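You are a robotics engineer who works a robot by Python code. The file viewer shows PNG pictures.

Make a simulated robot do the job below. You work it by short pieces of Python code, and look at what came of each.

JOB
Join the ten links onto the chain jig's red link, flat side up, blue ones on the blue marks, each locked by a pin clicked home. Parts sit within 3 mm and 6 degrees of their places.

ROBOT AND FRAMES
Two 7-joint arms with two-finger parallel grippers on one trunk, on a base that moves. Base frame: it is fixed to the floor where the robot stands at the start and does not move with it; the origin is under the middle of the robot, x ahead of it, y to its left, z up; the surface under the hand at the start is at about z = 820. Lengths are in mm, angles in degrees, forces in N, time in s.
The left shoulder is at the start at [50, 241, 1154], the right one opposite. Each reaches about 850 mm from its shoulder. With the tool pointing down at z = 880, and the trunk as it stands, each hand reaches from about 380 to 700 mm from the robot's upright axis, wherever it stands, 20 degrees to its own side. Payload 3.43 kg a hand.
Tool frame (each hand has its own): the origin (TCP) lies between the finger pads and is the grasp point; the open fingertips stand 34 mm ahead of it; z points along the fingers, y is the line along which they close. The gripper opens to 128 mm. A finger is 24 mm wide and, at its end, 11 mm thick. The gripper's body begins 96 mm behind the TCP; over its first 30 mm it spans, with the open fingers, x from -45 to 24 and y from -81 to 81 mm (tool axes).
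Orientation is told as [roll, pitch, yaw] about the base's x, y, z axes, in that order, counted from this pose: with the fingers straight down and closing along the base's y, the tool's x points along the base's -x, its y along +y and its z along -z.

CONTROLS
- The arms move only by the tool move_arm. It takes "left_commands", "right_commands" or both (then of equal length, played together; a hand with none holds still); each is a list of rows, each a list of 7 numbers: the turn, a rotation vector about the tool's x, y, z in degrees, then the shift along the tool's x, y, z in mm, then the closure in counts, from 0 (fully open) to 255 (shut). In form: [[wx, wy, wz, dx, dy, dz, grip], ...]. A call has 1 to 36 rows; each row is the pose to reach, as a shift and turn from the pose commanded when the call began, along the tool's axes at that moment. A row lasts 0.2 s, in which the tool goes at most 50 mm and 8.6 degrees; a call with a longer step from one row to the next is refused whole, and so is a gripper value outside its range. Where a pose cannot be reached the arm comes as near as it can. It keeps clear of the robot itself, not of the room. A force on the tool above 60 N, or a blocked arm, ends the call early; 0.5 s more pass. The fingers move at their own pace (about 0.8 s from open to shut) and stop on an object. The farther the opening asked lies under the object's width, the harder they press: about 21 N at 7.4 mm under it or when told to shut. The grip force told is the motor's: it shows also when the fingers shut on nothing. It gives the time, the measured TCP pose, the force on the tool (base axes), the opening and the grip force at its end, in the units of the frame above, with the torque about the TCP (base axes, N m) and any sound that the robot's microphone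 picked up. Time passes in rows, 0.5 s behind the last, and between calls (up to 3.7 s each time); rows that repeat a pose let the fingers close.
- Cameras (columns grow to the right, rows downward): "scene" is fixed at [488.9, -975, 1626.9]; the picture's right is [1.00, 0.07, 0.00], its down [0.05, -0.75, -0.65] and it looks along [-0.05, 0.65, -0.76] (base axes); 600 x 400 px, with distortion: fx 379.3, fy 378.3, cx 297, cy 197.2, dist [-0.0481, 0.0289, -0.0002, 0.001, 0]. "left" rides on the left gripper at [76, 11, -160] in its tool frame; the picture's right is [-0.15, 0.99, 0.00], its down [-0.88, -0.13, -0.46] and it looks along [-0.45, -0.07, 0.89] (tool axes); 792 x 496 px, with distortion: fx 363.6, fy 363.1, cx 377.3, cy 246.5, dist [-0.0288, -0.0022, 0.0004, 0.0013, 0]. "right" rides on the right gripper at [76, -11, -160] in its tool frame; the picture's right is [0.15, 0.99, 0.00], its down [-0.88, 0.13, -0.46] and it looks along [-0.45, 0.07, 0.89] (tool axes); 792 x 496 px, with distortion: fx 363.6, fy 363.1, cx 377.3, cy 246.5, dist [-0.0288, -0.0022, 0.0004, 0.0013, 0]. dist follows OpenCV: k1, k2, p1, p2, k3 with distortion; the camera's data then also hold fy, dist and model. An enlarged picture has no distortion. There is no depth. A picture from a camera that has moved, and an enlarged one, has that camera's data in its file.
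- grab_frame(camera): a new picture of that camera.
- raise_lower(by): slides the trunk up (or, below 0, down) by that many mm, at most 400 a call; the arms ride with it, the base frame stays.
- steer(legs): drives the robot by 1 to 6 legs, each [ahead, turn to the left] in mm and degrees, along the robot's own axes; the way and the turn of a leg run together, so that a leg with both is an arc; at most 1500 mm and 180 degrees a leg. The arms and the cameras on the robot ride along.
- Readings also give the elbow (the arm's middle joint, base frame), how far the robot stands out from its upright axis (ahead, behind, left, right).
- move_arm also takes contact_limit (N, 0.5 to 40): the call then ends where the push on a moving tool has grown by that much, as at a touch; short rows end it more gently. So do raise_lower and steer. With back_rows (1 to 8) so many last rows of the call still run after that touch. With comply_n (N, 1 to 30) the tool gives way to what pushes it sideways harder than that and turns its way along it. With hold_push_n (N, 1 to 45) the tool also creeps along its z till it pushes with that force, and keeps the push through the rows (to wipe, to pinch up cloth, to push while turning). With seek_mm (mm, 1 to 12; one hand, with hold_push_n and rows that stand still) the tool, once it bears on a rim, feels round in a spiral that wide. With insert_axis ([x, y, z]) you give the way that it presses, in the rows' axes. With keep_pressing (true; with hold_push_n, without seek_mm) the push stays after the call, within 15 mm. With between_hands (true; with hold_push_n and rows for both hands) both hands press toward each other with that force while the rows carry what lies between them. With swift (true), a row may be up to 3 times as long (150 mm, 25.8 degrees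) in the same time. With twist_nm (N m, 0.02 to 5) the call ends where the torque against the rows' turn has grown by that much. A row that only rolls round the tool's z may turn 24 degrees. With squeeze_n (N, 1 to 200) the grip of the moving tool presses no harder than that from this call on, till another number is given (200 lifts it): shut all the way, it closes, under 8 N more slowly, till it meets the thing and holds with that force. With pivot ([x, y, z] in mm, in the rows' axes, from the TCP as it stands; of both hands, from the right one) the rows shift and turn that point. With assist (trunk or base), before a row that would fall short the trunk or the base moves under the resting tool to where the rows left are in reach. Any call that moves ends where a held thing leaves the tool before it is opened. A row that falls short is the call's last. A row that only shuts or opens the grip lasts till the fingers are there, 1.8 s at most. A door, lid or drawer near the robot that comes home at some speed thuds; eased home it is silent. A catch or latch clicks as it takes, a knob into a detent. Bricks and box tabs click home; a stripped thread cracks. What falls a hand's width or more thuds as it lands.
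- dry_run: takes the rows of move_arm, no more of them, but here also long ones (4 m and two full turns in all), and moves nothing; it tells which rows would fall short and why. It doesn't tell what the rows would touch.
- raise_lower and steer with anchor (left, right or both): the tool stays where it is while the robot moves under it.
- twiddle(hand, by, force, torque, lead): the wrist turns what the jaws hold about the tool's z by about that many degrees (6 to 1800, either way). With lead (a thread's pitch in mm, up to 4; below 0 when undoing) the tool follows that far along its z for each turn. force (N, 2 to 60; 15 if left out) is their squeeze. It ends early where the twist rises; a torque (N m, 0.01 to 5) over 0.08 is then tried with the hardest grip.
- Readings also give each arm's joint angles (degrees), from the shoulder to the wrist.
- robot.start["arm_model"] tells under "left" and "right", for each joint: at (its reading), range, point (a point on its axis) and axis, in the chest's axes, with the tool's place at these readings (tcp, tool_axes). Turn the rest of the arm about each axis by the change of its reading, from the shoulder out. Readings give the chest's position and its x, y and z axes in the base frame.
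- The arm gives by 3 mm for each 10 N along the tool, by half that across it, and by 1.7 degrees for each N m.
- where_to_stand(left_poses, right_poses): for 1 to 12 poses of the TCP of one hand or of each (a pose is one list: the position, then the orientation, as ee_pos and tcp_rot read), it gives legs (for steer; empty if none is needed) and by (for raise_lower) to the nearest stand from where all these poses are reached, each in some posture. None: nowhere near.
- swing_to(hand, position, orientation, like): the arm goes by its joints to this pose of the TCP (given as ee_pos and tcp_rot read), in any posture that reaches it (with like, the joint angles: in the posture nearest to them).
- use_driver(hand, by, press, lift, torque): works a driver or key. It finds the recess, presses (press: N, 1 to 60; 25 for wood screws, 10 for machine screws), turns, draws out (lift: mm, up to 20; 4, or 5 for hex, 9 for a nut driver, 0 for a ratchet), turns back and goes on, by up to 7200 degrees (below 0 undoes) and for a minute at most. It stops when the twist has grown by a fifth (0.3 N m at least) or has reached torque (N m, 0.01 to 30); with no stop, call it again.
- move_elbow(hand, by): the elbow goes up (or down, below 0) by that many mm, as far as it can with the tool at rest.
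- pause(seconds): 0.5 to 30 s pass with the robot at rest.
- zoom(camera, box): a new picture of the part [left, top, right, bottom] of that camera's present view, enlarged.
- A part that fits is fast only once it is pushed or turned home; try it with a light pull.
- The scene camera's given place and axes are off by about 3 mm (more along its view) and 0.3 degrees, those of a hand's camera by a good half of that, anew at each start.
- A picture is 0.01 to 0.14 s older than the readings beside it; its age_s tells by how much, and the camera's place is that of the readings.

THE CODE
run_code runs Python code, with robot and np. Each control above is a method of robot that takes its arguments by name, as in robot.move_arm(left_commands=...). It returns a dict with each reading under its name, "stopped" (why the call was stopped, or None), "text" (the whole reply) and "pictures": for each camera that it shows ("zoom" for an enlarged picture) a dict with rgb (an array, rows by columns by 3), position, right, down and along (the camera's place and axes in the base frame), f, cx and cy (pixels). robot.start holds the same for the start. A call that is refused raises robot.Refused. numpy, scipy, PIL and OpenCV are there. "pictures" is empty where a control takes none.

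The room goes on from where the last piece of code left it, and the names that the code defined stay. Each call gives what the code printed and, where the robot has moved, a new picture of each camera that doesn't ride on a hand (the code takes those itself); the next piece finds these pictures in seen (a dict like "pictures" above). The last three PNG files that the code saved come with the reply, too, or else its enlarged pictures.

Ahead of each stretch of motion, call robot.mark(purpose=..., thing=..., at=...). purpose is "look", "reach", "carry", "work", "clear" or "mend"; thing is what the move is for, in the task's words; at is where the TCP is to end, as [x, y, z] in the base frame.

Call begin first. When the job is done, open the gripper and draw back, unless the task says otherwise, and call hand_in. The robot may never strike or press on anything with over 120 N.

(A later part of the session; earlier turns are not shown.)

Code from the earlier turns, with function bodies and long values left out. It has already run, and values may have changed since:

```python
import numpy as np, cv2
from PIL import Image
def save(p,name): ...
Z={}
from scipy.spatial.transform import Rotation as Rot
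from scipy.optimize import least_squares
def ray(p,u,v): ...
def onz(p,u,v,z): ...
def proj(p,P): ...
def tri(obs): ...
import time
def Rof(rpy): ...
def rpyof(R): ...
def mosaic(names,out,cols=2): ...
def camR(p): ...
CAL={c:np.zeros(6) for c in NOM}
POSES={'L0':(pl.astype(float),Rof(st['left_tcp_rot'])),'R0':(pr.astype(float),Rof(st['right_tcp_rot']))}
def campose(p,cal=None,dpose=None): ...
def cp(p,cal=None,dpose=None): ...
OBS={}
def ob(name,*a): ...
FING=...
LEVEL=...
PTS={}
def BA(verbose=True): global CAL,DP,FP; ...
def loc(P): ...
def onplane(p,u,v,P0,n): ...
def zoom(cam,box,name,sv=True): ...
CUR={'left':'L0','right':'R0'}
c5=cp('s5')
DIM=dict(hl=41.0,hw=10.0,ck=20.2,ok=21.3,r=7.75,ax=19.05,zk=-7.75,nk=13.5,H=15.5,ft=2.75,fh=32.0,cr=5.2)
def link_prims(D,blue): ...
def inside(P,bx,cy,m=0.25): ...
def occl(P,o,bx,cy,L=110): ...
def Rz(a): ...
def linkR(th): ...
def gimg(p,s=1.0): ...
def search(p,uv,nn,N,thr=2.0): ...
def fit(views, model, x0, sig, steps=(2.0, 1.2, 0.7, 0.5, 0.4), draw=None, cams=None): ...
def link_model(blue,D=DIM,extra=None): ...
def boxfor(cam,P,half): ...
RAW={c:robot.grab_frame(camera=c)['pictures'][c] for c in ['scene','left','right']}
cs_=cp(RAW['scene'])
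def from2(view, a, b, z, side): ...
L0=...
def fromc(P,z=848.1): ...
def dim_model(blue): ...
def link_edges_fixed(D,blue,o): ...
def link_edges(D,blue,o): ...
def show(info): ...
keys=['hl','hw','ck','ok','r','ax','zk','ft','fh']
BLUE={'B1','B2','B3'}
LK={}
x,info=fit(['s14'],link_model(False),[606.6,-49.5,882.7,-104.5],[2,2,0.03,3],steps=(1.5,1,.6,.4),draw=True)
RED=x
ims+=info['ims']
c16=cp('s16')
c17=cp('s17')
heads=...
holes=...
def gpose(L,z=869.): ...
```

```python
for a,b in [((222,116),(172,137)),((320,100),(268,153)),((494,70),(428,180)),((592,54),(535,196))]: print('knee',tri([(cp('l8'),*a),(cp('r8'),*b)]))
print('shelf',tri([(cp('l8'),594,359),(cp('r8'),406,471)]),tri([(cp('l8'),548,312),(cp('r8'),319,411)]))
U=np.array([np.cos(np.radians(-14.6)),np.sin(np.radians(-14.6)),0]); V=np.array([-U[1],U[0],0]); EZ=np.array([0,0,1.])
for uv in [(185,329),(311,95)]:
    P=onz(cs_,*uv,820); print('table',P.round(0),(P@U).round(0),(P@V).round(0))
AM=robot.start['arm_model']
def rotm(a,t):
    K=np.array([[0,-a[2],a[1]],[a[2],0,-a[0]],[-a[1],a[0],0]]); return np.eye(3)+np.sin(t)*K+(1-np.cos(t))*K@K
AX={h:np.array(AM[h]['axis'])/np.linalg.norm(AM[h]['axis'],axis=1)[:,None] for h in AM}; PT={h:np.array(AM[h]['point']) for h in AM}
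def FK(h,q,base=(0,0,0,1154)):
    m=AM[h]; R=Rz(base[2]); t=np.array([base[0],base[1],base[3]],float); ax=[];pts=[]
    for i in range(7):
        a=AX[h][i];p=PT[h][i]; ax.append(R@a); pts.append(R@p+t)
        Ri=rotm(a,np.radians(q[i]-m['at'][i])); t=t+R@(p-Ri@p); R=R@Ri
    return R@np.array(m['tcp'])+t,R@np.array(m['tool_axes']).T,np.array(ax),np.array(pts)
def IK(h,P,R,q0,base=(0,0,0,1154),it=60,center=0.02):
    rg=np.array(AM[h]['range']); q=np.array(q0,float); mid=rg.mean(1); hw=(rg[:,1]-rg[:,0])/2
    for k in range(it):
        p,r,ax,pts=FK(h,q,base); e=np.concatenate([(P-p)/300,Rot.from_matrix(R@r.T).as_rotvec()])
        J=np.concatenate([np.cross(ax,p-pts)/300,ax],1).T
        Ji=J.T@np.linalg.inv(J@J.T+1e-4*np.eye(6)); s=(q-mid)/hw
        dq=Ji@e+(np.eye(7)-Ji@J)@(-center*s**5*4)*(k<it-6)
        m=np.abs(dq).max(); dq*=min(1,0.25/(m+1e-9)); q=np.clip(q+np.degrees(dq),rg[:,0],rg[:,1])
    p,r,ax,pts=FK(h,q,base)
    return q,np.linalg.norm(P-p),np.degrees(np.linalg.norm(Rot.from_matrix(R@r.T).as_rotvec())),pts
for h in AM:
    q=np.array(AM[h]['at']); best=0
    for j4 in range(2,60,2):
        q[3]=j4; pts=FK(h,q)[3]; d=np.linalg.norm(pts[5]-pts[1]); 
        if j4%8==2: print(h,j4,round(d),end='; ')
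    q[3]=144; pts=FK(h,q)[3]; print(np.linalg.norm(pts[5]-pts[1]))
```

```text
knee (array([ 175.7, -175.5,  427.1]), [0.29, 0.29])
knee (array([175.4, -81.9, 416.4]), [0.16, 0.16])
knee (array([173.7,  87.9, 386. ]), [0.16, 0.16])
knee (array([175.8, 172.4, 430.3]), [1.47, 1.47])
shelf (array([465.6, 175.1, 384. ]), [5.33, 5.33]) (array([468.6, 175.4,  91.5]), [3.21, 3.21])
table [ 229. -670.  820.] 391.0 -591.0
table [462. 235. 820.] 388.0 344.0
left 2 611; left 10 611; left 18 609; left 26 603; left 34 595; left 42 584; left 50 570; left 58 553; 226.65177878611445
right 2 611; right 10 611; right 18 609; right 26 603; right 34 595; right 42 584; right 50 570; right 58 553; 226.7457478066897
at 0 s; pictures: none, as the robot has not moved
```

```python
np.set_printoptions(suppress=True,linewidth=200)
TH=-104.6
def slot(k): 
    x=RED.copy(); x[:3]=RED[:3]-V*38.1*k; x[3]=TH; return x
def tool_for(L,dz=0,gy=23.5):
    return L[:3]+linkR(L[3])@[0,gy,0]+[0,0,21+dz],Rof([0,0,L[3]])
def track(h,poses,q,base,n=12):
    out=[]
    for P,R in poses:
        q,e,a,pts=IK(h,P,R,q,base,it=n); out.append((q,e,a,pts))
    return out
def simline(h,q,base,P0,y0,P1,y1,n=20):
    o=track(h,[(P0+(P1-P0)*s,Rof([0,0,y0+(y1-y0)*s])) for s in np.linspace(0,1,n)[1:]],q,base)
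    return o[-1][0],max(x[1] for x in o),max(x[2] for x in o),o[-1][3][3]
base=(139,-14.6,-12,1154)
for h,seq,y0 in [('right',[('A',1,-10.7),('B',5,-247),('B1',6,-28),('D',7,-166),('F',8,-284.6),('B3',9,-202),('E',10,-100)],-12),('left',[('top',2,-250),('B2',3,-125),('C',4,-254)],-372)]:
    q=np.array(AM[h]['at']); P=FK(h,q,base)[0]; y=y0
    for n,k,yy in seq:
        P1=tool_for(LK[n])[0]; q,e,a,el=simline(h,q,base,P,y,P1,yy); print(h,n,q.round(0),round(e,1),round(a,1),el.round(0)); P,y=P1,yy
        P1=tool_for(slot(k))[0]; q,e,a,el=simline(h,q,base,P,y,P1,TH); print('   slot',k,q.round(0),round(e,1),round(a,1),el.round(0)); P,y=P1,TH
```

```text
right A [-66. 147.  63. 121. -85.  63. -85.] 86.5 14.6 [ 350. -463. 1255.]
   slot 1 [-66. 147.  67.  94. -73.  69. -12.] 165.0 22.7 [ 350. -463. 1257.]
right B [-43. 126.  24. 137. -90.  54. 123.] 147.5 20.7 [ 227. -530. 1280.]
   slot 5 [-66. 147.  57. 102. -73.  67. -26.] 12.4 2.2 [ 350. -464. 1253.]
right B1 [-66. 147.  70. 106. -81.  64. -62.] 249.9 35.5 [ 350. -463. 1258.]
   slot 6 [-61. 146.  49. 104. -70.  63. -31.] 234.6 33.5 [ 337. -468. 1272.]
right D [-66. 147.  47.  61. -56.  66.   1.] 129.1 15.2 [ 350. -466. 1250.]
   slot 7 [-56. 142.  42. 105. -69.  60. -37.] 116.9 14.0 [ 316. -481. 1282.]
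right F [-66. 147.  26.  44. -35.  66.  87.] 85.0 9.3 [ 348. -471. 1245.]
   slot 8 [-54. 138.  38. 106. -68.  60. -42.] 64.3 7.1 [ 294. -497. 1283.]
right B3 [-66. 141.  18.  46. -32.  65.  -7.] 48.3 4.8 [ 324. -496. 1236.]
   slot 9 [-49. 135.  31. 105. -67.  59. -48.] 20.2 2.0 [ 274. -506. 1289.]
right E [-56. 131.  23.  82. -58.  58. -82.] 0.0 0.0 [ 268. -524. 1256.]
   slot 10 [-46. 132.  26. 104. -66.  58. -55.] 0.0 0.0 [ 255. -514. 1290.]
left top [  95.   46. -106.  104.  -89.   78.   -0.] 0.0 0.0 [ 506.  368. 1170.]
   slot 2 [  97.    4. -101.   79.  -81.   81.  161.] 0.0 0.0 [ 541.  149. 1186.]
left B2 [  90.   21. -100.   59.  -85.   81.  105.] 0.0 0.0 [ 547.  238. 1148.]
   slot 3 [  96.   -3. -101.   72.  -81.   81.  161.] 0.0 0.0 [ 531.  113. 1183.]
left C [ 88.  -2. -97.  43. -87.  83. -17.] 0.0 0.0 [ 534.  118. 1138.]
   slot 4 [  95.  -10. -100.   64.  -81.   83.  161.] 0.0 0.0 [ 517.   76. 1175.]
at 0 s; pictures: none, as the robot has not moved
```

```python
def sols(h,P,R,base,n=40,seed=0):
    rg=np.array(AM[h]['range']); rs=np.random.RandomState(seed); S=[]
    for i in range(n):
        q,e,a,pts=IK(h,P,R,rs.uniform(rg[:,0],rg[:,1]),base,it=50)
        if e<0.5 and a<0.2: S.append((q,pts[3]))
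    return S
for nm,(P,R),b in [('A far stand',tool_for(LK['A']),(0,0,0,1154)),('A near',tool_for(LK['A']),base),('B near',tool_for(LK['B']),base)]:
    print(nm)
    for q,el in sorted(sols('right',P,R,b,24),key=lambda s:s[1][2])[:14]: print('  ',q.round(0),el.round(0))
ST=dict(robot.start)
def meas(h): return np.array(ST[h+'_ee_pos'],float),Rof(ST[h+'_tcp_rot'])
def rows_from(P0,R0_,poses,grips):
    return [list(map(float,np.concatenate([np.degrees(Rot.from_matrix(R0_.T@R).as_rotvec()),R0_.T@(P-P0)])))+[int(round(g))] for (P,R),g in zip(poses,grips)]
P0,Rr0=meas('right')
seq=[tool_for(LK['A'],60),tool_for(LK['A']),tool_for(LK['A'],80),tool_for(slot(1),30),tool_for(slot(1)),tool_for(slot(1),60),(np.array([480,-250,960.]),Rof([0,0,-170])),tool_for(LK['B'],60),tool_for(LK['B'])]
print(robot.dry_run(right_commands=rows_from(P0,Rr0,seq,[0]*len(seq)))['text'])
```

```text
A far stand
   [  67.   32.  -70.  100.   72. -101.   74.] [ 305. -390. 1056.]
   [  68.   32.  -71.  100. -107.  100. -106.] [ 305. -391. 1060.]
   [  73.   33.  -77.  100. -103.   96. -105.] [ 309. -396. 1080.]
   [  74.   34.  -78.  100. -103.   95. -105.] [ 310. -396. 1084.]
   [  79.   34.  -85.  100.  -99.   91. -104.] [ 313. -399. 1105.]
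   [ 101.   31. -114.  100.  -83.   71. -104.] [ 321. -386. 1201.]
A near
   [  66.   23.  -76.  119.   72. -104.   90.] [ 380. -418. 1040.]
   [ 71.  24. -81. 119.  75. -99.  91.] [ 386. -424. 1063.]
   [  77.   24.  -86.  119. -102.   94.  -88.] [ 391. -428. 1088.]
   [  78.   25.  -88.  119. -101.   93.  -88.] [ 393. -428. 1094.]
   [  78.   25.  -88.  119. -101.   93.  -88.] [ 393. -428. 1095.]
   [ 89.  24. -99. 119. -95.  83. -86.] [ 400. -427. 1146.]
   [ 113.   16. -122.  119.  -81.   58.  -87.] [ 401. -385. 1262.]
B near
   [  34.   64.  -40.  137. -107.  103.  116.] [ 174. -548. 1042.]
   [  36.   65.  -43.  137.   74. -102.  -63.] [ 175. -551. 1048.]
   [  38.   66.  -45.  137.   74. -101.  -63.] [ 175. -553. 1054.]
   [  40.   67.  -47.  137.   75. -100.  -63.] [ 176. -554. 1059.]
   [  42.   68.  -49.  137. -105.   99.  118.] [ 176. -556. 1065.]
   [ 62.  71. -71. 137.  78. -91. -60.] [ 181. -564. 1104.]
   [ 104.   71. -117.  137.  -97.   77.  122.] [ 195. -566. 1174.]
   [-46. 123.  28. 137. -91.  59. 123.] [ 220. -540. 1262.]
right hand would fall short: row 1, 2, 3, 4, 5, 6, 7, 8, 9 (row 1: joint 1, 2 at its end (1 is at the shoulder); short by 16.0 mm and 1.0 degrees; another posture of the arm reaches the last pose; with assist the robot looks for a place from which the rows are in reach)
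at 0 s; pictures: scene
```

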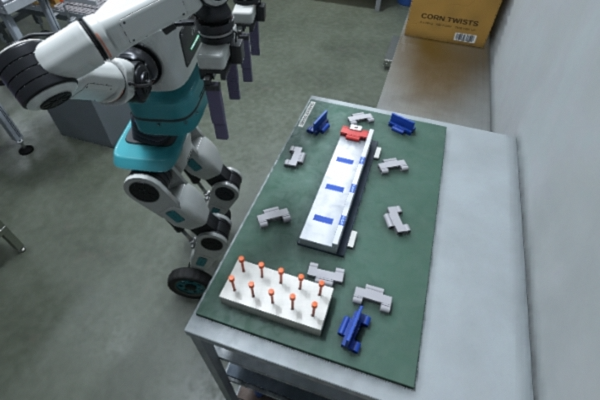

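```python
NP=[0]
def upd(r,quiet=False):
    for k,v in r.items():
        if k not in ('pictures','text'): ST[k]=v
    NP[0]+=1
    for h in ['left','right']:
        nm=h[0].upper()+str(NP[0]); POSES[nm]=meas(h); CUR[h]=nm
    if not quiet: print(r['text'])
    return r
def brief(r,h):
    ex=[l for l in r['text'].split('\n') if not any(l.startswith(k) for k in ('left_','right_','clock','trunk','robot x','stands','chest'))]
    print(h,'t',r['clock'],'pos',r[h+'_ee_pos'],'rot',r[h+'_tcp_rot'],'F',r[h+'_wrist_force'],'M',r[h+'_moment'],'w',r[h+'_gripper_width'],'g',r[h+'_grasp_force'],'q',r[h+'_joint angles'],'stopped',r['stopped'],ex)
def cnt(w): return float(np.clip(255*(1-w/128.),0,255))
def rounded(pts,rad=60,ds=0.5):
    pts=[np.array(p,float) for p in pts]; out=[pts[0]]
    def line(a,b):
        n=max(1,int(np.linalg.norm(b-a)/ds)); return [a+(b-a)*s for s in np.linspace(0,1,n+1)[1:]]
    cur=pts[0]; rads=rad if hasattr(rad,'__len__') else [rad]*(len(pts)-2)
    for i in range(1,len(pts)-1):
        a,b,c=pts[i-1],pts[i],pts[i+1]; la=np.linalg.norm(b-a); lc=np.linalg.norm(c-b)
        rr=rads[i-1]; r1_,r2_=rr if hasattr(rr,'__len__') else (rr,rr)
        ra=min(r1_,la*(0.5 if i>1 else 1)); rc=min(r2_,lc*(0.5 if i<len(pts)-2 else 1))
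        s=b+(a-b)/la*ra; e=b+(c-b)/lc*rc; out+=line(cur,s)
        out+=[(1-t)**2*s+2*t*(1-t)*b+t*t*e for t in np.linspace(0,1,int((ra+rc)/ds)+2)[1:]]; cur=e
    out+=line(cur,pts[-1]); P=np.array(out); d=np.linalg.norm(np.diff(P,axis=0),axis=1); keep=np.concatenate([[True],d>1e-6]); P=P[keep]
    return P,np.concatenate([[0],np.cumsum(np.linalg.norm(np.diff(P,axis=0),axis=1))])
def sstep(x): x=np.clip(x,0,1); return x*x*(3-2*x)
def traj(pts,Rf,rad=60,m0=0,m1=0,v=42,w=8.0,acc=9,off=None):
    # pts: path of the point 'off' (tool axes); Rf(g): orientation for g in 0..1, turning between m0 mm after the start and m1 mm before the end
    P,s=rounded(pts,rad); L=s[-1]; g=sstep((s-m0)/max(L-m0-m1,1e-6))
    Rs=np.array([Rf(x) for x in g]); 
    if off is not None: P=P-Rs@np.array(off,float)
    dd=np.linalg.norm(np.diff(P,axis=0),axis=1); da=np.degrees(Rot.from_matrix(np.einsum('nji,njk->nik',Rs[:-1],Rs[1:])).magnitude())
    c=np.maximum(dd,da*v/w); S=np.concatenate([[0],np.cumsum(c)]); Sm=(S[1:]+S[:-1])/2
    vel=np.minimum(v,np.sqrt(2*acc*np.minimum(Sm,S[-1]-Sm)+0.5)); T=np.concatenate([[0],np.cumsum(c/vel)]); n=int(np.ceil(T[-1]))
    out=[]
    for t in np.linspace(0,T[-1],n+1)[1:]:
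        out.append((np.array([np.interp(t,T,P[:,k]) for k in range(3)]),Rf(float(np.interp(t,T,g)))))
    return out
def yawf(R_from,y0,y1):
    dR=Rot.from_matrix(R_from@Rof([0,0,y0]).T).as_rotvec()
    return lambda g: Rot.from_rotvec(dR*(1-g)).as_matrix()@Rof([0,0,y0+(y1-y0)*g])
def slerpf(Ra,Rb):
    rv=Rot.from_matrix(Ra.T@Rb).as_rotvec(); return lambda g: Ra@Rot.from_rotvec(rv*g).as_matrix()
GR={'left':0,'right':0}
def mk(h,poses,grips=None):
    if grips is None: grips=GR[h]
    if not hasattr(grips,'__len__'): grips=[grips]*len(poses)
    return rows_from(*meas(h),poses,grips)
def go(h,poses,grips=None,**kw):
    rows=mk(h,poses,grips); r=robot.move_arm(**{h+'_commands':rows},**kw); GR[h]=rows[-1][6]; upd(r,True); brief(r,h); return r
def dry(h,poses):
    return robot.dry_run(**{h+'_commands':mk(h,poses[:36])})['text']
def mark(p,t,at): robot.mark(purpose=p,thing=t,at=[round(float(a),1) for a in at])
mark('reach','first grey link',tool_for(LK['top'])[0])
r=upd(robot.steer(legs=[[140,-12]]))
```

```text
clock: 5.7
left_ee_pos: [404.1, -90.7, 1114.1]
left_tcp_rot: [-0.1, 0.0, -9.4]
left_wrist_force: [-0.1, 0.0, 0.1]
left_moment: [0.0, 0.0, -0.01]
left_gripper_width: 128.0
left_grasp_force: 0.1
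left_joint angles: [110.0, 6.0, -72.1, 100.5, -66.0, 104.8, -79.1]
left_elbow: [487.7, 183.7, 1265.5]
right_ee_pos: [354.7, -375.1, 1161.7]
right_tcp_rot: [0.0, 0.1, -9.4]
right_wrist_force: [0.1, 0.3, -0.8]
right_moment: [0.0, -0.02, 0.0]
right_gripper_width: 128.3
right_grasp_force: 0.1
right_joint angles: [-1.1, 121.7, 34.6, 115.5, -46.5, 101.3, -139.6]
right_elbow: [96.5, -510.2, 1327.8]
trunk travel left (down, up): [-325.0, 76.0]
robot x, y, heading: [107.5, -11.1, -9.4]
stands out: [403.0, 280.0, 312.0, 573.0]
chest position: [111.3, -9.0, 1153.1]
chest axes: [[0.9865, -0.1641, 0.0], [0.1641, 0.9865, 0.0], [0.0, 0.0, 1.0]]
stops so far: 1
stopped in leg 1: the robot was blocked (the scanner: something stands in the base's way); the commanded pose is now the measured one
at 6 s; pictures: scene
```

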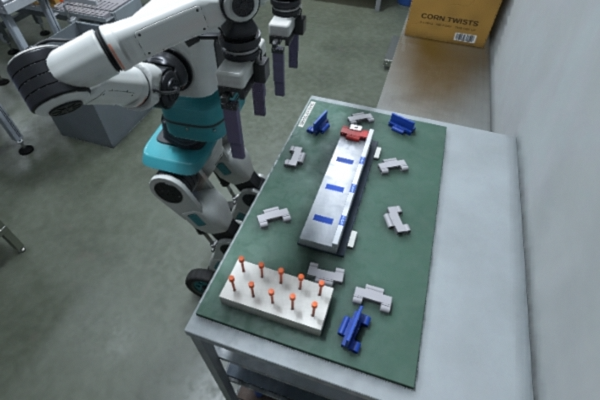

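```python
zoom('scene',[334,119,378,148],'s19',False)
x,info=fit(['s19'],link_model(False),RED,[2,2,0.03,3],steps=(1,.6,.4)); print('red again',x.round(2),show(info))
# clearance model
ONMAT=set(LK); PLACED={}; PINS={i:(heads[i],holes[i]) for i in range(10)}
def obst(skip=()):
    O=[]; Rj=Rz(-14.6)
    def B(n,c,R,lo,hi): O.append((n,np.array(c,float),R,np.array(lo,float),np.array(hi,float)))
    B('mat',[0,0,0],Rj,[389,-591,0],[1100,344,832.8]); c0=np.array([RED[0],RED[1],0])
    B('bed',c0,Rj,[-39.5,-415,832],[54,40,867.3]); B('base',c0,Rj,[-46,-416,832],[76,40,838.5]); B('fence',c0,Rj,[41.6,-415,867],[54.5,38,882.8]); B('clamp',c0,Rj,[-20,10,867],[20,34,895])
    B('rack',[300.1,-610.1,0],Rj,[0,0,832],[231.5,100,867.6])
    for i,(a,b) in PINS.items(): B('pin%d'%i,[a[0],a[1],0],Rj,[-6,-6,867],[6,6,923])
    for n,L in [(n,LK[n]) for n in ONMAT]+[('red',RED)]+list(PLACED.items()):
        R=linkR(L[3]); B(n,L[:3],R,[-41.2,-10.2,-15.5],[41.2,10.2,0]); B(n,L[:3],R,[-20.5,0,-15.5],[20.5,26.9,0.2]); B(n,L[:3],R,[21.2,-26.9,-15.5],[41.2,0,0.2]); B(n,L[:3],R,[-41.2,-26.9,-15.5],[-21.2,0,0.2])
        if n in BLUE: B(n,L[:3],R,[-41.2,-2.5,0],[41.2,2.5,32])
    return [o for o in O if o[0] not in skip]
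def boxpts(lo,hi,d=6):
    g=[np.linspace(a,b,max(2,int((b-a)/d)+2)) for a,b in zip(lo,hi)]; P=np.stack(np.meshgrid(*g),-1).reshape(-1,3)
    return P[np.any((P==np.array(lo))|(P==np.array(hi)),1)]
def handpts(w):
    P=[boxpts([-45,-81,-126],[24,81,-96],12),boxpts([-55,-60,-230],[45,60,-126],20),boxpts([50,-55,-190],[100,55,-140],12)]
    for s in (1,-1):
        P+=[boxpts([-12,w/2,-4],[12,w/2+11.5,34],4)*[1,s,1],boxpts([-13,w/2,-96],[13,w/2+19,-4],8)*[1,s,1]]
    return np.concatenate(P)
def linkpts(blue):
    P=[boxpts([-41.2,-10.2,-15.5],[41.2,10.2,0]),boxpts([-20.5,0,-15.5],[20.5,26.9,0]),boxpts([21.2,-26.9,-15.5],[41.2,0,0]),boxpts([-41.2,-26.9,-15.5],[-21.2,0,0])]
    if blue: P.append(boxpts([-41.2,-2.5,0],[41.2,2.5,32]))
    return np.concatenate(P)
def clear(poses,pts,skip=()):
    O=obst(skip); out=[]
    for P,R in poses:
        W=pts@R.T+P; W=W[W[:,2]<990]; best=(99,'')
        if len(W):
            for n,c,Rb,lo,hi in O:
                q=(W-c)@Rb; d=np.linalg.norm(np.maximum(np.maximum(lo-q,q-hi),0),axis=1).min()
                if d<best[0]: best=(d,n)
        out.append('%.0f%s'%best)
    return ' '.join(out)
h='left'; P0,Ra=meas(h); Pt,Rt=tool_for(LK['top'],33)
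ps=traj([P0,Pt+[0,0,90],Pt],yawf(Ra,-369.4,LK['top'][3]-360),rad=[(150,70)],m1=15)
print(len(ps),clear(ps,handpts(52))); t=dry(h,ps); print(t)
if 'short' not in t:
    mark('reach','first grey link',tool_for(LK['top'])[0])
    go(h,ps,[cnt(52)*sstep((i+1)/10) for i in range(len(ps))])
    print(Pt)
    zoom(h,boxfor(h,LK['top'][:3],45),'a1'); save(robot.grab_frame(camera=h)['pictures'][h],'a1f.png')
```

```text
red again [ 606.35  -48.98  882.69 -104.49] {'n': 152, 'inl': 0.89, 'med': 0.52}
21 99 99 99 99 99 99 99 99 99 99 99 99 99 99clamp 92B1 85B1 80B1 62top 40top 25top 20top
every row is in reach
left t 10.2 pos [626.3, 100.7, 902.2] rot [-0.1, 0.1, 110.1] F [0.0, -0.1, 0.7] M [-0.01, 0.01, 0.0] w 51.6 g 0.1 q [97.5, 39.3, -102.9, 94.5, -85.0, 81.5, -6.3] stopped None ["left joints allow a turn about the tool's z of: [160.0, -180.0]", 'stops so far: 1']
[625.83391225 100.16290623 902.30050581]
at 10 s; pictures: scene, a1.png, a1f.png
```

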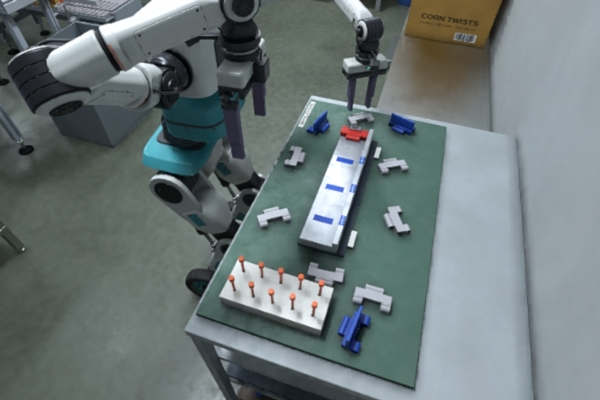

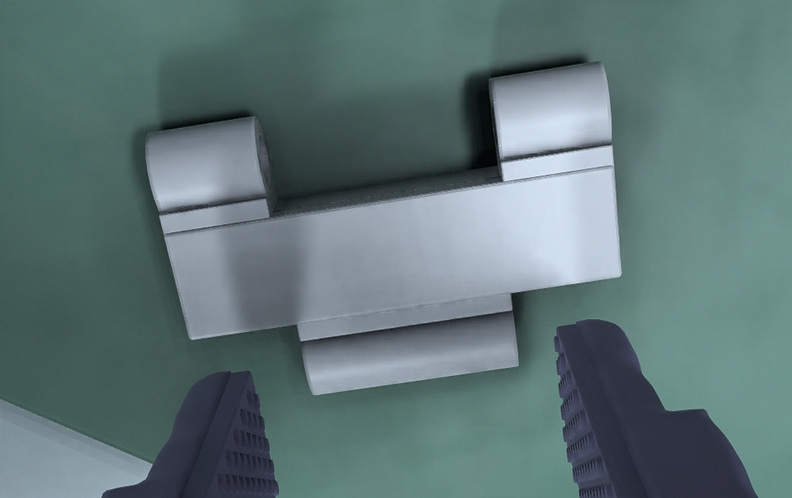

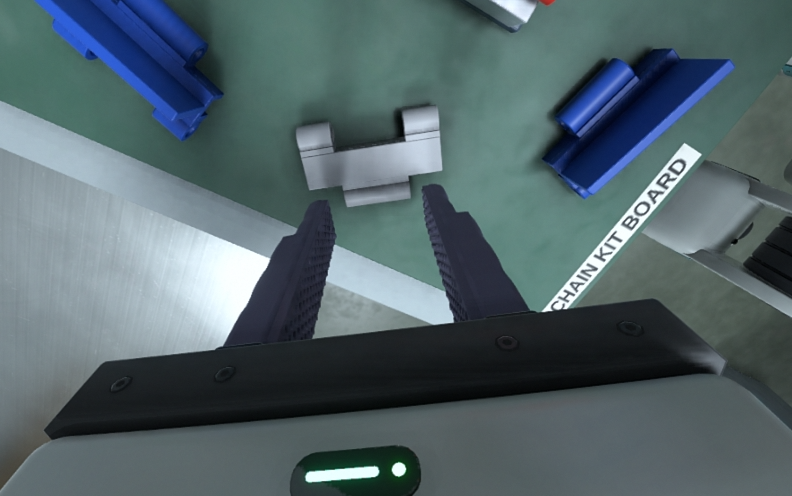

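```python
EOBS=[]  # (view,obj,Plocal,q,nn,w)
OBJ={}
def add_edges(view,obj,x0,blue,sig=(2,2,1.5,2,.3,.3),steps=(2,1.2,.7,.5,.4),extra=None):
    m=link_model(blue,extra=extra); x,info=fit([view],m,list(x0[:4])+[0,0],sig,steps=steps,draw=True); c=cp(view)
    P,T,vis=m(x,c,True); uv=proj(c,P); tv=proj(c,P+0.2*T)-uv; ln=np.linalg.norm(tv,axis=1); tv/=ln[:,None]; nn=np.stack([-tv[:,1],tv[:,0]],1)
    sc=c['f']/np.mean((P-c['position'])@c['along']); d,ok,_=search(Z[view],uv,nn,max(2.5,0.4*sc)); ok&=vis&(ln>0.03*sc)&(np.abs(d)<max(1.5,0.25*sc))
    R=linkR(x[3])@Rot.from_euler('xy',x[4:6],degrees=True).as_matrix()
    EOBS.append((view,obj,((P-x[:3])@R)[ok],(uv+nn*d[:,None])[ok],nn[ok],1/(max(1.0,0.2*sc)*np.sqrt(max(1,ok.sum()/25))))); OBJ.setdefault(obj,np.array(x0[:4],float))
    return x,info
def BA2(verbose=True):
    global CAL,FP,DP,ZM,ZJ
    names=[n for n in OBS if len(OBS[n])>=2 and n[0] in 'mhrl']
    objs=sorted(OBJ); poses=sorted(({Z[o[0]]['pose'] for n in names for o in OBS[n]}|{Z[e[0]]['pose'] for e in EOBS})-{None})
    cams=['scene','left','right']; n1=23+6*len(poses); n2=n1+3*len(objs)
    x0=np.concatenate([np.concatenate([CAL[c] for c in cams]),FP,[ZM,ZJ],np.concatenate([DP.get(p,np.zeros(6)) for p in poses]),np.concatenate([OBJ[o][[0,1,3]] for o in objs]),np.concatenate([PTS[n] for n in names])])
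    def un(x):
        return {c:x[6*i:6*i+6] for i,c in enumerate(cams)},x[18:21],{p:x[23+6*i:29+6*i] for i,p in enumerate(poses)},{o:np.array([x[n1+3*i],x[n1+3*i+1],x[21] if o in LK else x[22],x[n1+3*i+2]]) for i,o in enumerate(objs)},x[n2:].reshape(-1,3)
    def res(x,det=False):
        cal,fp,dp,ob_,X=un(x); r=[];cache={};D=[]
        def C(n):
            if n not in cache: cache[n]=cp(n,cal,dp)
            return cache[n]
        for n,P in zip(names,X):
            for o in OBS[n]: r.append((proj(C(o[0]),P)[0]-o[1:3])/1.5)
        for im,po,sx,sy,u,v in FING:
            P,Rt=POSES[po]; d=dp.get(po,np.zeros(6)); Q=P+d[:3]+Rot.from_rotvec(np.radians(d[3:])).as_matrix()@Rt@(fp*[sx,sy,1]); r.append((proj(C(im),Q)[0]-(u,v))/2)
        for v,o,Pl,q,nn,w in EOBS:
            e=((proj(C(v),Pl@linkR(ob_[o][3]).T+ob_[o][:3])-q)*nn).sum(1); r.append(e*w); D.append((v,o,round(float(np.sqrt(np.mean(e**2))),1)))
        zz=np.array([X[names.index(n),2] for n in LEVEL[0]]); r.append((zz-(x[22]-15.4))/0.3)
        r+=[cal['scene']/[3,3,3,.3,.3,.3],cal['left']/[1.5,1.5,1.5,.17,.17,.17],cal['right']/[1.5,1.5,1.5,.17,.17,.17],(fp-[11.7,64.5,34])/[.4,.5,.4]]
        r+=[dp[p]/[.35,.35,.35,.07,.07,.07] for p in poses]
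        return D if det else np.concatenate(r)
    s=least_squares(res,x0,loss='soft_l1',f_scale=2,x_scale='jac',max_nfev=25)
    CAL,FP,DP,ob_,X=un(s.x); PTS.update(dict(zip(names,X))); OBJ.update(ob_); ZM,ZJ=s.x[21:23]
    if verbose:
        sd=np.sqrt(np.diag(np.linalg.inv(s.jac.T@s.jac))); print('cost',round(s.cost,1),'ZM,ZJ',s.x[21:23].round(2),sd[21:23].round(2),'fp',FP.round(2))
        for i,c in enumerate(cams): print(c,CAL[c].round(2),sd[6*i:6*i+6].round(2))
        print({k:v.round(2).tolist() for k,v in DP.items()}); print(res(s.x,True))
ZM,ZJ=848.3,882.7
for n in LK:
    for v in {'A':['l2','s11'],'B':['r3','s12'],'B1':['l3','s13']}.get(n,['k'+n]): add_edges(v,n,LK[n],n in BLUE,steps=(.8,.5,.4))
add_edges('s14','red',RED,False,steps=(.8,.5,.4))
zoom('left',boxfor('left',LK['B1'][:3]+[0,0,8],58),'a2',False); zoom('left',boxfor('left',LK['B2'][:3]+[0,0,8],58),'a3',False)
ims=[]
for v,n in [('a1','top'),('a2','B1'),('a3','B2')]:
    x,info=add_edges(v,n,LK[n],n in BLUE); print(n,x.round(2),LK[n].round(2),show(info)); ims+=info['ims']
mosaic(ims,'m1.png')
t0=time.time();BA2();print(time.time()-t0)
for n in OBJ: print(n,OBJ[n].round(2))
```

```text
top [634.24  79.03 847.82 110.24  -0.03   0.13] [633.86  78.08 848.3  109.97] {'n': 160, 'inl': 0.97, 'med': 0.26}
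B1 [500.65  26.04 847.41 -27.8    0.38   0.09] [500.54  25.53 848.36 -27.96] {'n': 164, 'inl': 0.93, 'med': 0.3}
B2 [ 767.47   43.93  847.86 -124.84    0.16   -0.08] [ 766.89   42.25  848.3  -124.85] {'n': 161, 'inl': 0.88, 'med': 0.36}
cost 73.7 ZM,ZJ [848.21 882.37] [0.63 0.77] fp [11.77 64.8  34.02]
scene [ 0.87  4.25  1.94  0.09  0.39 -0.23] [1.23 0.76 0.89 0.04 0.06 0.05]
left [ 0.74  0.09 -0.43  0.01  0.01  0.09] [0.38 0.32 0.61 0.08 0.07 0.06]
right [ 0.07 -0.68  0.67  0.09  0.2   0.15] [0.43 0.43 0.62 0.09 0.1  0.08]
{'L0': [0.07, -0.03, 0.12, 0.01, 0.01, 0.07], 'L2': [-0.09, -0.09, 0.17, 0.02, -0.0, -0.07], 'R0': [0.01, 0.07, -0.34, 0.04, 0.02, -0.0]}
[('ktop', 'top', 0.5), ('kB2', 'B2', 0.8), ('kC', 'C', 0.4), ('kD', 'D', 0.3), ('kE', 'E', 0.4), ('kF', 'F', 0.5), ('kB3', 'B3', 0.7), ('l2', 'A', 0.7), ('s11', 'A', 0.6), ('r3', 'B', 0.4), ('s12', 'B', 0.5), ('l3', 'B1', 0.6), ('s13', 'B1', 0.6), ('s14', 'red', 0.6), ('a1', 'top', 0.4), ('a2', 'B1', 0.7), ('a3', 'B2', 0.7)]
8.957715511322021
top [634.13  78.92 848.21 110.15]
B2 [ 767.29   43.73  848.21 -124.87]
C [ 720.81 -141.78  848.21  106.34]
D [ 711.18 -348.68  848.21 -166.11]
E [ 530.47 -526.15  848.21  -99.81]
F [ 638.2  -572.74  848.21   75.38]
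B3 [ 591.39 -652.14  848.21  157.98]
A [ 432.92 -129.75  848.21  -10.6 ]
B [ 389.61 -359.85  848.21  112.82]
B1 [500.76  26.05 848.21 -27.85]
red [ 606.5   -47.76  882.37 -104.36]
at 10 s; pictures: m1.png
```

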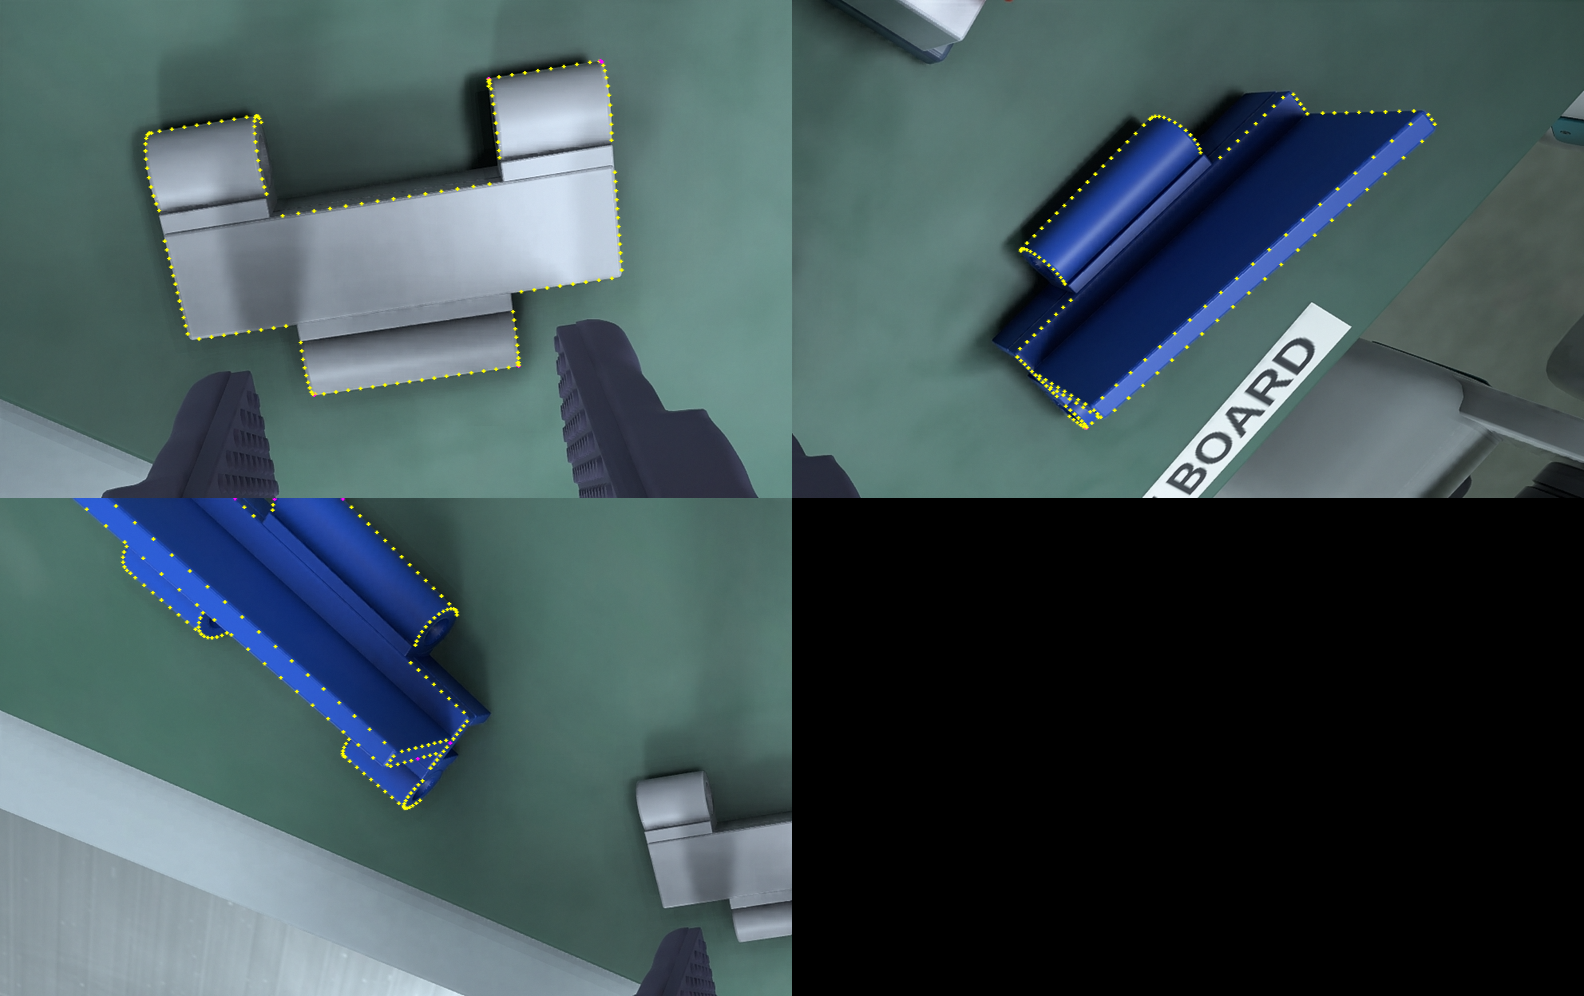

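```python
def sync():
    global RED
    for n in ONMAT: LK[n]=OBJ[n].copy()
    RED=OBJ['red'].copy()
sync()
def tool_for(L,dz=0,gy=23.7,lean=0):
    R=Rot.from_rotvec(-np.radians(lean)*linkR(L[3])[:,0]).as_matrix()@Rof([0,0,L[3]])
    tip=L[:3]+linkR(L[3])@[0,gy,0]+[0,0,-13+dz+12*abs(np.sin(np.radians(lean)))]
    return tip-R@[0,0,34],R
def straight(h,P,R,v=20,acc=6):
    P0,Ra=meas(h); return traj([P0,P],slerpf(Ra,R),v=v,acc=acc)
def inhand(h,L):
    P,R=meas(h); return R.T@(L[:3]-P),R.T@linkR(L[3])
h='left'; Pt,Rt=tool_for(LK['top'])
ps=straight(h,Pt,Rt); print(len(ps),clear(ps,handpts(52)))
mark('reach','first grey link',Pt)
r=go(h,ps+[ps[-1]],[GR[h]]*len(ps)+[255]); print(Pt)
zoom(h,boxfor(h,LK['top'][:3],42),'a4')
x,info=fit(['a4'],link_model(False),list(LK['top'])+[0,0],(2,2,1.5,2,1,1),draw=True); print(x.round(2),show(info))
```

```text
5 17top 9top 1top 1top 1top
left t 12.3 pos [625.4, 101.2, 869.5] rot [-0.1, 0.1, 110.1] F [-1.0, 0.3, -0.4] M [0.02, -0.03, -0.03] w 40.7 g 20.8 q [94.8, 38.8, -105.3, 94.0, -87.2, 77.5, -6.2] stopped None ["left joints allow a turn about the tool's z of: [160.0, -180.0]", 'stops so far: 1']
[625.96757318 101.17158691 869.2104399 ]
[633.72  78.9  847.58 110.26  -0.     0.14] {'n': 160, 'inl': 0.96, 'med': 0.3}
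at 12 s; pictures: scene, a4.png
```

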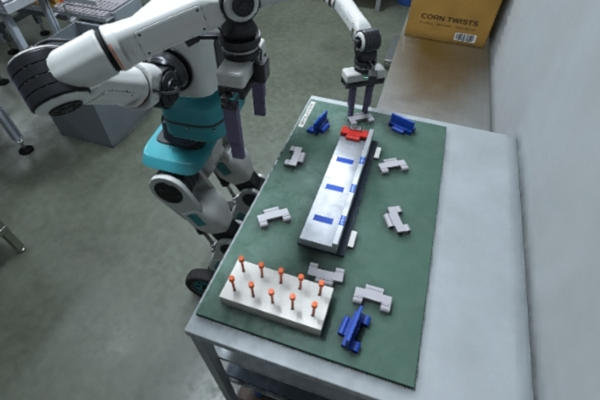

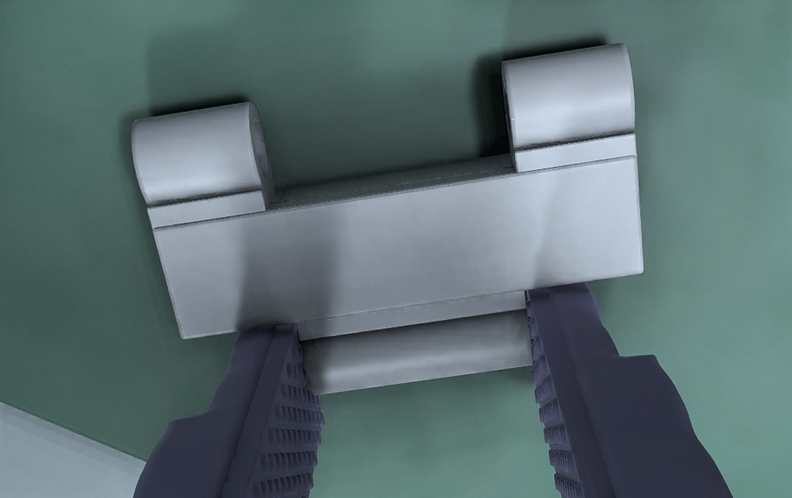

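```python
HOLD={}
def link6(x): 
    R=linkR(x[3])
    return R@Rot.from_euler('xy',x[4:6],degrees=True).as_matrix() if len(x)>4 else R
def sethold(h,x):
    P,R=meas(h); HOLD[h]=(R.T@(x[:3]-P),R.T@link6(x))
def tool_from_link(h,L):
    t,Rl=HOLD[h]; R=linkR(L[3])@Rl.T; return L[:3]-R@t,R
def heldpts(h,blue):
    t,Rl=HOLD[h]; return np.concatenate([handpts(41),linkpts(blue)@Rl.T+t])
def held_x(h):
    P,R=meas(h); t,Rl=HOLD[h]; M=R@Rl; e=Rot.from_matrix(M).as_euler('xyz',degrees=True); return np.array([*(P+R@t),e[2]+90,e[0],e[1]])
def turnf(Ra,Rb,dyaw):
    # turn by about dyaw round the vertical while blending the rest
    D=Rot.from_matrix((Rz(dyaw)@Ra).T@Rb).as_rotvec()
    return lambda g: Rz(dyaw*g)@Ra@Rot.from_rotvec(D*g).as_matrix()
def carry_path(h,k,dyaw,zc=965,hov=19.5,via=None):
    P0,Ra=meas(h); L=slot(k); L[2]+=hov; Pt,Rt=tool_from_link(h,L)
    a=P0.copy(); a[2]=zc; b=Pt.copy(); b[2]=zc
    if via is None: return traj([P0,a,b,Pt],turnf(Ra,Rt,dyaw),rad=[(55,70),(70,35)],m0=22,m1=12),Pt
    return traj([P0,a,via,b,Pt],turnf(Ra,Rt,dyaw),rad=[(55,70),90,(70,35)],m0=22,m1=12),Pt
sethold(h,np.array([*x[:4],0,0])); print(HOLD[h][0].round(2))
ONMAT.discard('top')
ps,Pt=carry_path(h,1,145.2); print(len(ps),clear(ps,heldpts(h,False))); t=dry(h,ps); print(t)
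if 'short' not in t:
    mark('carry','grey link 1',Pt-[0,0,19.5]); go(h,ps); print(Pt)
    zoom(h,boxfor(h,slot(0.5)[:3],58),'a5')
```

```text
[23.76 -0.11 21.97]
24 5mat 19mat 42mat 47clamp 42clamp 38clamp 36clamp 35clamp 35clamp 34clamp 33clamp 33clamp 33clamp 33clamp 33clamp 33clamp 33clamp 32clamp 32clamp 29clamp 24clamp 21clamp 9fence 4fence
every row is in reach
left t 17.4 pos [591.1, -107.4, 922.6] rot [-0.5, 0.0, -104.7] F [0.6, 0.7, -1.1] M [-0.02, 0.03, 0.0] w 40.7 g 21.4 q [103.2, 3.7, -108.5, 73.6, -71.6, 77.6, 150.3] stopped None ["left joints allow a turn about the tool's z of: [320.0, -20.0]", 'stops so far: 1']
[ 590.97989661 -107.67894386  923.78895369]
at 17 s; pictures: scene, a5.png
```

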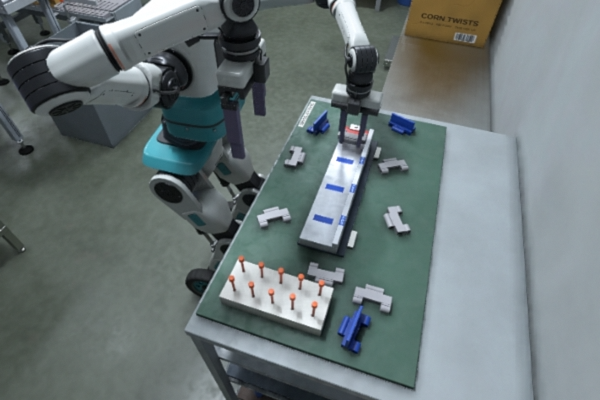

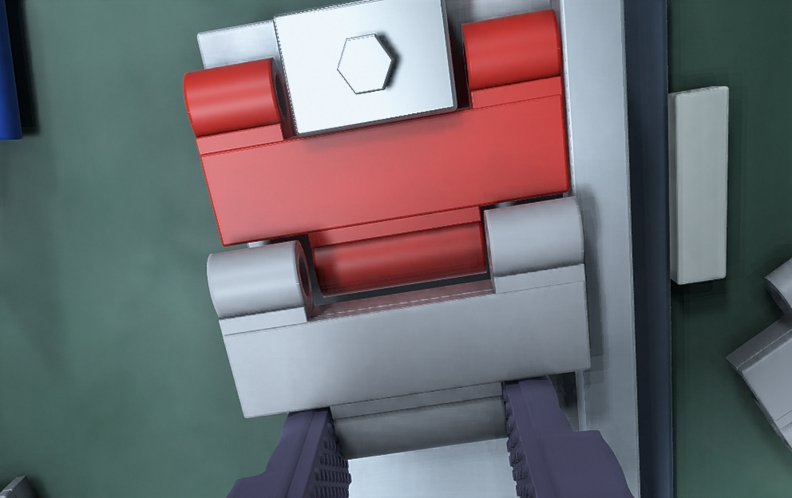

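```python
def occ_links(Ls):
    def f(P,c):
        o=np.zeros(len(P),bool)
        for x,blue in Ls:
            R=link6(x); o|=occl((P-x[:3])@R,R.T@(c['position']-x[:3]),*link_prims(DIM,blue),L=130)
        return o
    return f
def occ_hand(h,w,m=1.0):
    P0,R=meas(h)
    bx=[((-12-m,w/2-1-m,-4),(12+m,w/2+11.5+m,34+m)),((-13-m,w/2-1-m,-96),(13+m,w/2+19+m,-4)),((-12-m,-w/2-11.5-m,-4),(12+m,-w/2+1+m,34+m)),((-13-m,-w/2-19-m,-96),(13+m,-w/2+1+m,-4)),((-45,-81,-126),(24,81,-96))]
    return lambda P,c: occl((P-P0)@R,R.T@(c['position']-P0),bx,[],L=200)
def both(*fs): return lambda P,c: np.any([f(P,c) for f in fs],0)
def line_model(P0,d,n,s0,s1,extra=None):
    # straight edge along d through P0; x=(shift along n, turn about z in degrees)
    s=np.linspace(s0,s1,60)
    def m(x,c,full):
        dd=Rz(x[1])@d; P=P0+n*x[0]+s[:,None]*dd
        return P,np.tile(dd,(len(s),1)),((~extra(P,c) if extra else np.ones(len(s),bool)) if full else None)
    return m
def jig(P): d=np.array(P[:3])-RED[:3]; return np.array([d@U,d@V,d[2]]).round(2)
xh=held_x(h); print('pred',xh.round(2))
oh=occ_hand(h,41)
xh,ih=fit(['a5'],link_model(False,extra=oh),xh,(1,1,.5,1,2,.3),steps=(1,.6,.4),draw=True); print('held',xh.round(2),jig(xh),show(ih))
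xr,ir=fit(['a5'],link_model(False,extra=both(oh,occ_links([(xh,False)]))),list(RED)+[0,0],(2,2,1.5,1,.2,.2),steps=(1.5,1,.6,.4),draw=True); print('red',xr.round(2),jig(xr),show(ir))
zoom(h,boxfor(h,slot(0.3)[:3]+U*35,26),'a6')
zoom('scene',boxfor('scene',slot(0.7)[:3]+[0,0,8],50),'a7')
mosaic(ih['ims']+ir['ims'],'m1.png')
```

```text
pred [596.84 -84.34 900.64 255.46   0.1   -0.4 ]
held [596.76 -84.27 900.42 255.51  -0.07  -0.23] [ -0.22 -37.79  18.05] {'n': 141, 'inl': 0.96, 'med': 0.23}
red [ 606.63  -47.96  884.85 -103.78    2.44    1.92] [ 0.18 -0.17  2.48] {'n': 160, 'inl': 0.84, 'med': 0.47}
at 17 s; pictures: a6.png, a7.png, m1.png
```

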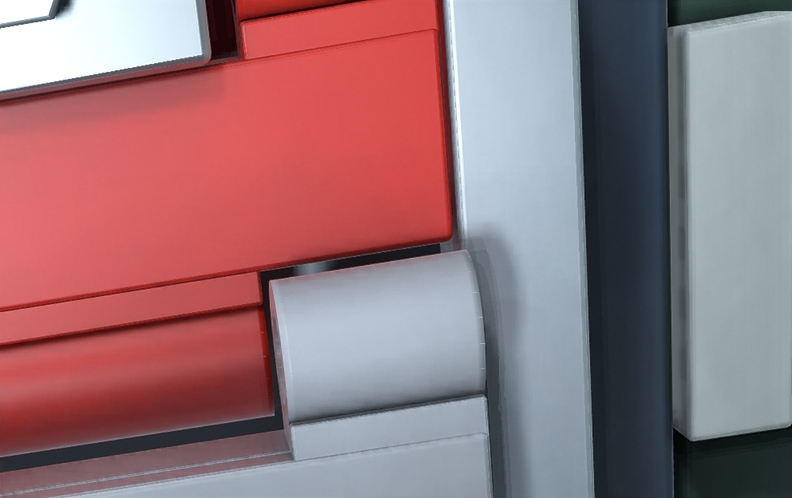

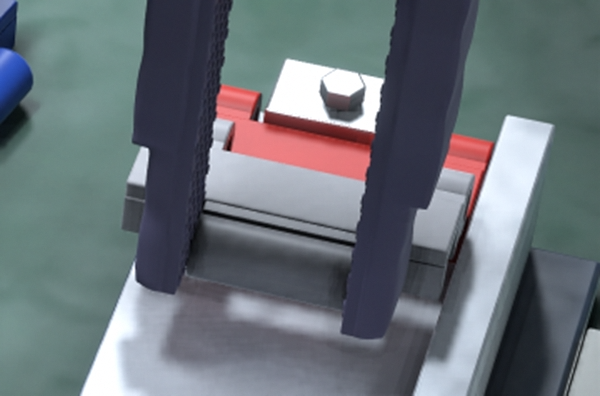

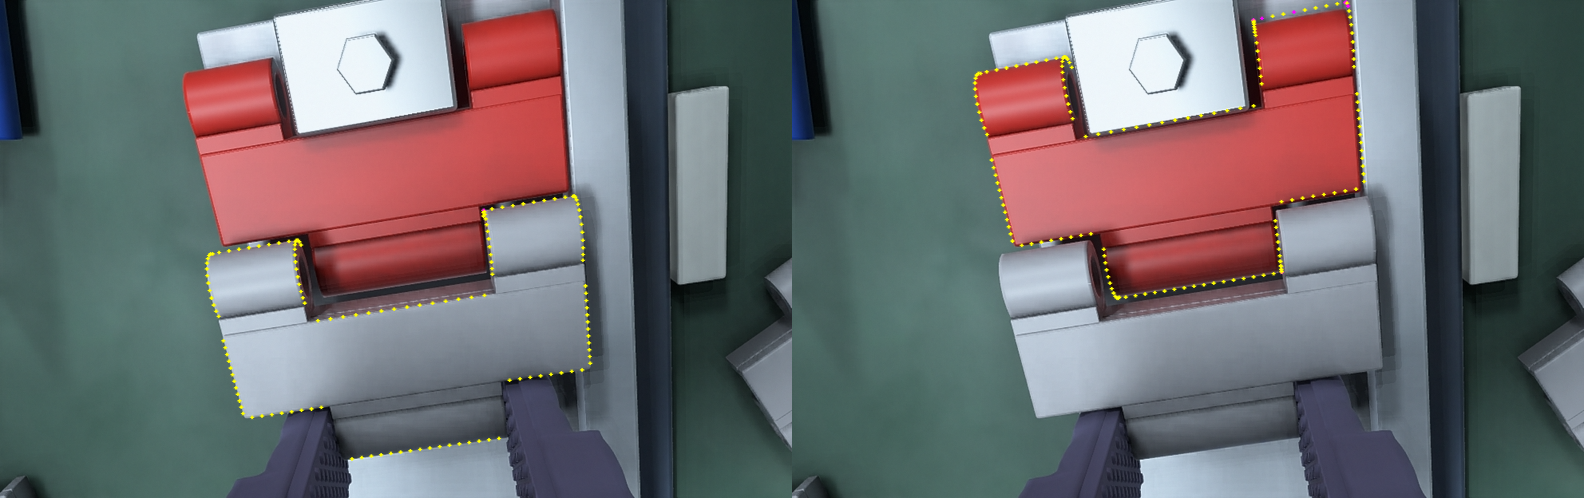

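```python
def fit(views,model,x0,sig,steps=(1.5,1.0,0.6,0.45,0.35),draw=None,cams=None):
    x=np.array(x0,float); x0=x.copy(); sig=np.array(sig,float); cs=[cp(v) for v in views] if cams is None else cams
    for mm in steps:
        Ms=[]
        for v,c in zip(views,cs):
            P,T,vis=model(x,c,True); uv=proj(c,P); tv=proj(c,P+0.2*T)-uv; ln=np.linalg.norm(tv,axis=1); tv/=ln[:,None]+1e-12; nn=np.stack([-tv[:,1],tv[:,0]],1)
            sc=c['f']/np.mean((P-c['position'])@c['along'])
            d,ok,st_=search(Z[v],uv,nn,max(2.5,mm*sc)); ok&=vis&(ln>0.2*sc*0.15)
            Ms.append((c,uv+nn*d[:,None],nn,ok,sc,len(P)))
        def raw(x): return [(((proj(c,model(x,c,False)[0])-q)*nn).sum(1)/max(1.0,0.13*sc))[ok] for c,q,nn,ok,sc,n in Ms]
        cc=max(0.8,mm*2)
        def res(x): return np.concatenate([np.sign(r)*cc*np.sqrt(np.log1p((r/cc)**2))/np.sqrt(max(1,len(r)/25)) for r in raw(x)]+[(x-x0)/sig])
        s=least_squares(res,x,x_scale=np.minimum(sig,1),max_nfev=30); x=s.x
    r=np.concatenate(raw(x)); info=dict(n=len(r),inl=round(float(np.mean(np.abs(r)<1.5)),2),med=round(float(np.median(np.abs(r))),2))
    if draw:
        ims=[]
        for k,(v,(c,q,nn,ok,sc,n)) in enumerate(zip(views,Ms)):
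            im=Z[v]['rgb'].copy() if draw is True else draw[k]; P,T,vis=model(x,c,True)
            for u,vi in zip(proj(c,P),vis):
                if vi: cv2.circle(im,(int(u[0]*8),int(u[1]*8)),9,(255,255,0),-1,cv2.LINE_AA,3)
            ims.append(im)
        info['ims']=ims
    return x,info
xr,ir=fit(['a5'],link_model(False,extra=both(oh,occ_links([(xh,False)]))),RED,(1,1,.7,.3),steps=(.8,.5,.35,.3),draw=True); print('red',xr.round(2),jig(xr),show(ir))
c6=cp('a6')
for uv in [(447,30),(451,120),(457,230),(441,30),(452,230),(578,30),(594,480)]: print(uv,jig(onz(c6,*uv,xr[2])))
im=Z['a6']['rgb']
Image.fromarray(cv2.resize(im[130:290,400:520],None,fx=5,fy=5,interpolation=cv2.INTER_CUBIC)).save('t.png'); mosaic(ir['ims'],'m1.png',1)
print(im[150,440:470].astype(int).sum(1))
```

```text
red [ 606.34  -48.12  882.37 -104.38] [-0.06 -0.39  0.01] {'n': 154, 'inl': 0.71, 'med': 0.59}
(447, 30) [42.    8.87  0.01]
(451, 120) [41.83  0.5   0.01]
(457, 230) [ 41.73 -10.25   0.01]
(441, 30) [41.4   8.96  0.01]
(452, 230) [ 41.2  -10.17   0.01]
(578, 30) [55.07  6.9   0.01]
(594, 480) [ 55.21 -38.97   0.01]
[370 348 312 263 248 263 178 181 165 166 158 150 225 326 389 446 523 634 630 705 752 750 678 626 638 641 638 636 635 636]
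at 17 s; pictures: t.png, m1.png
```

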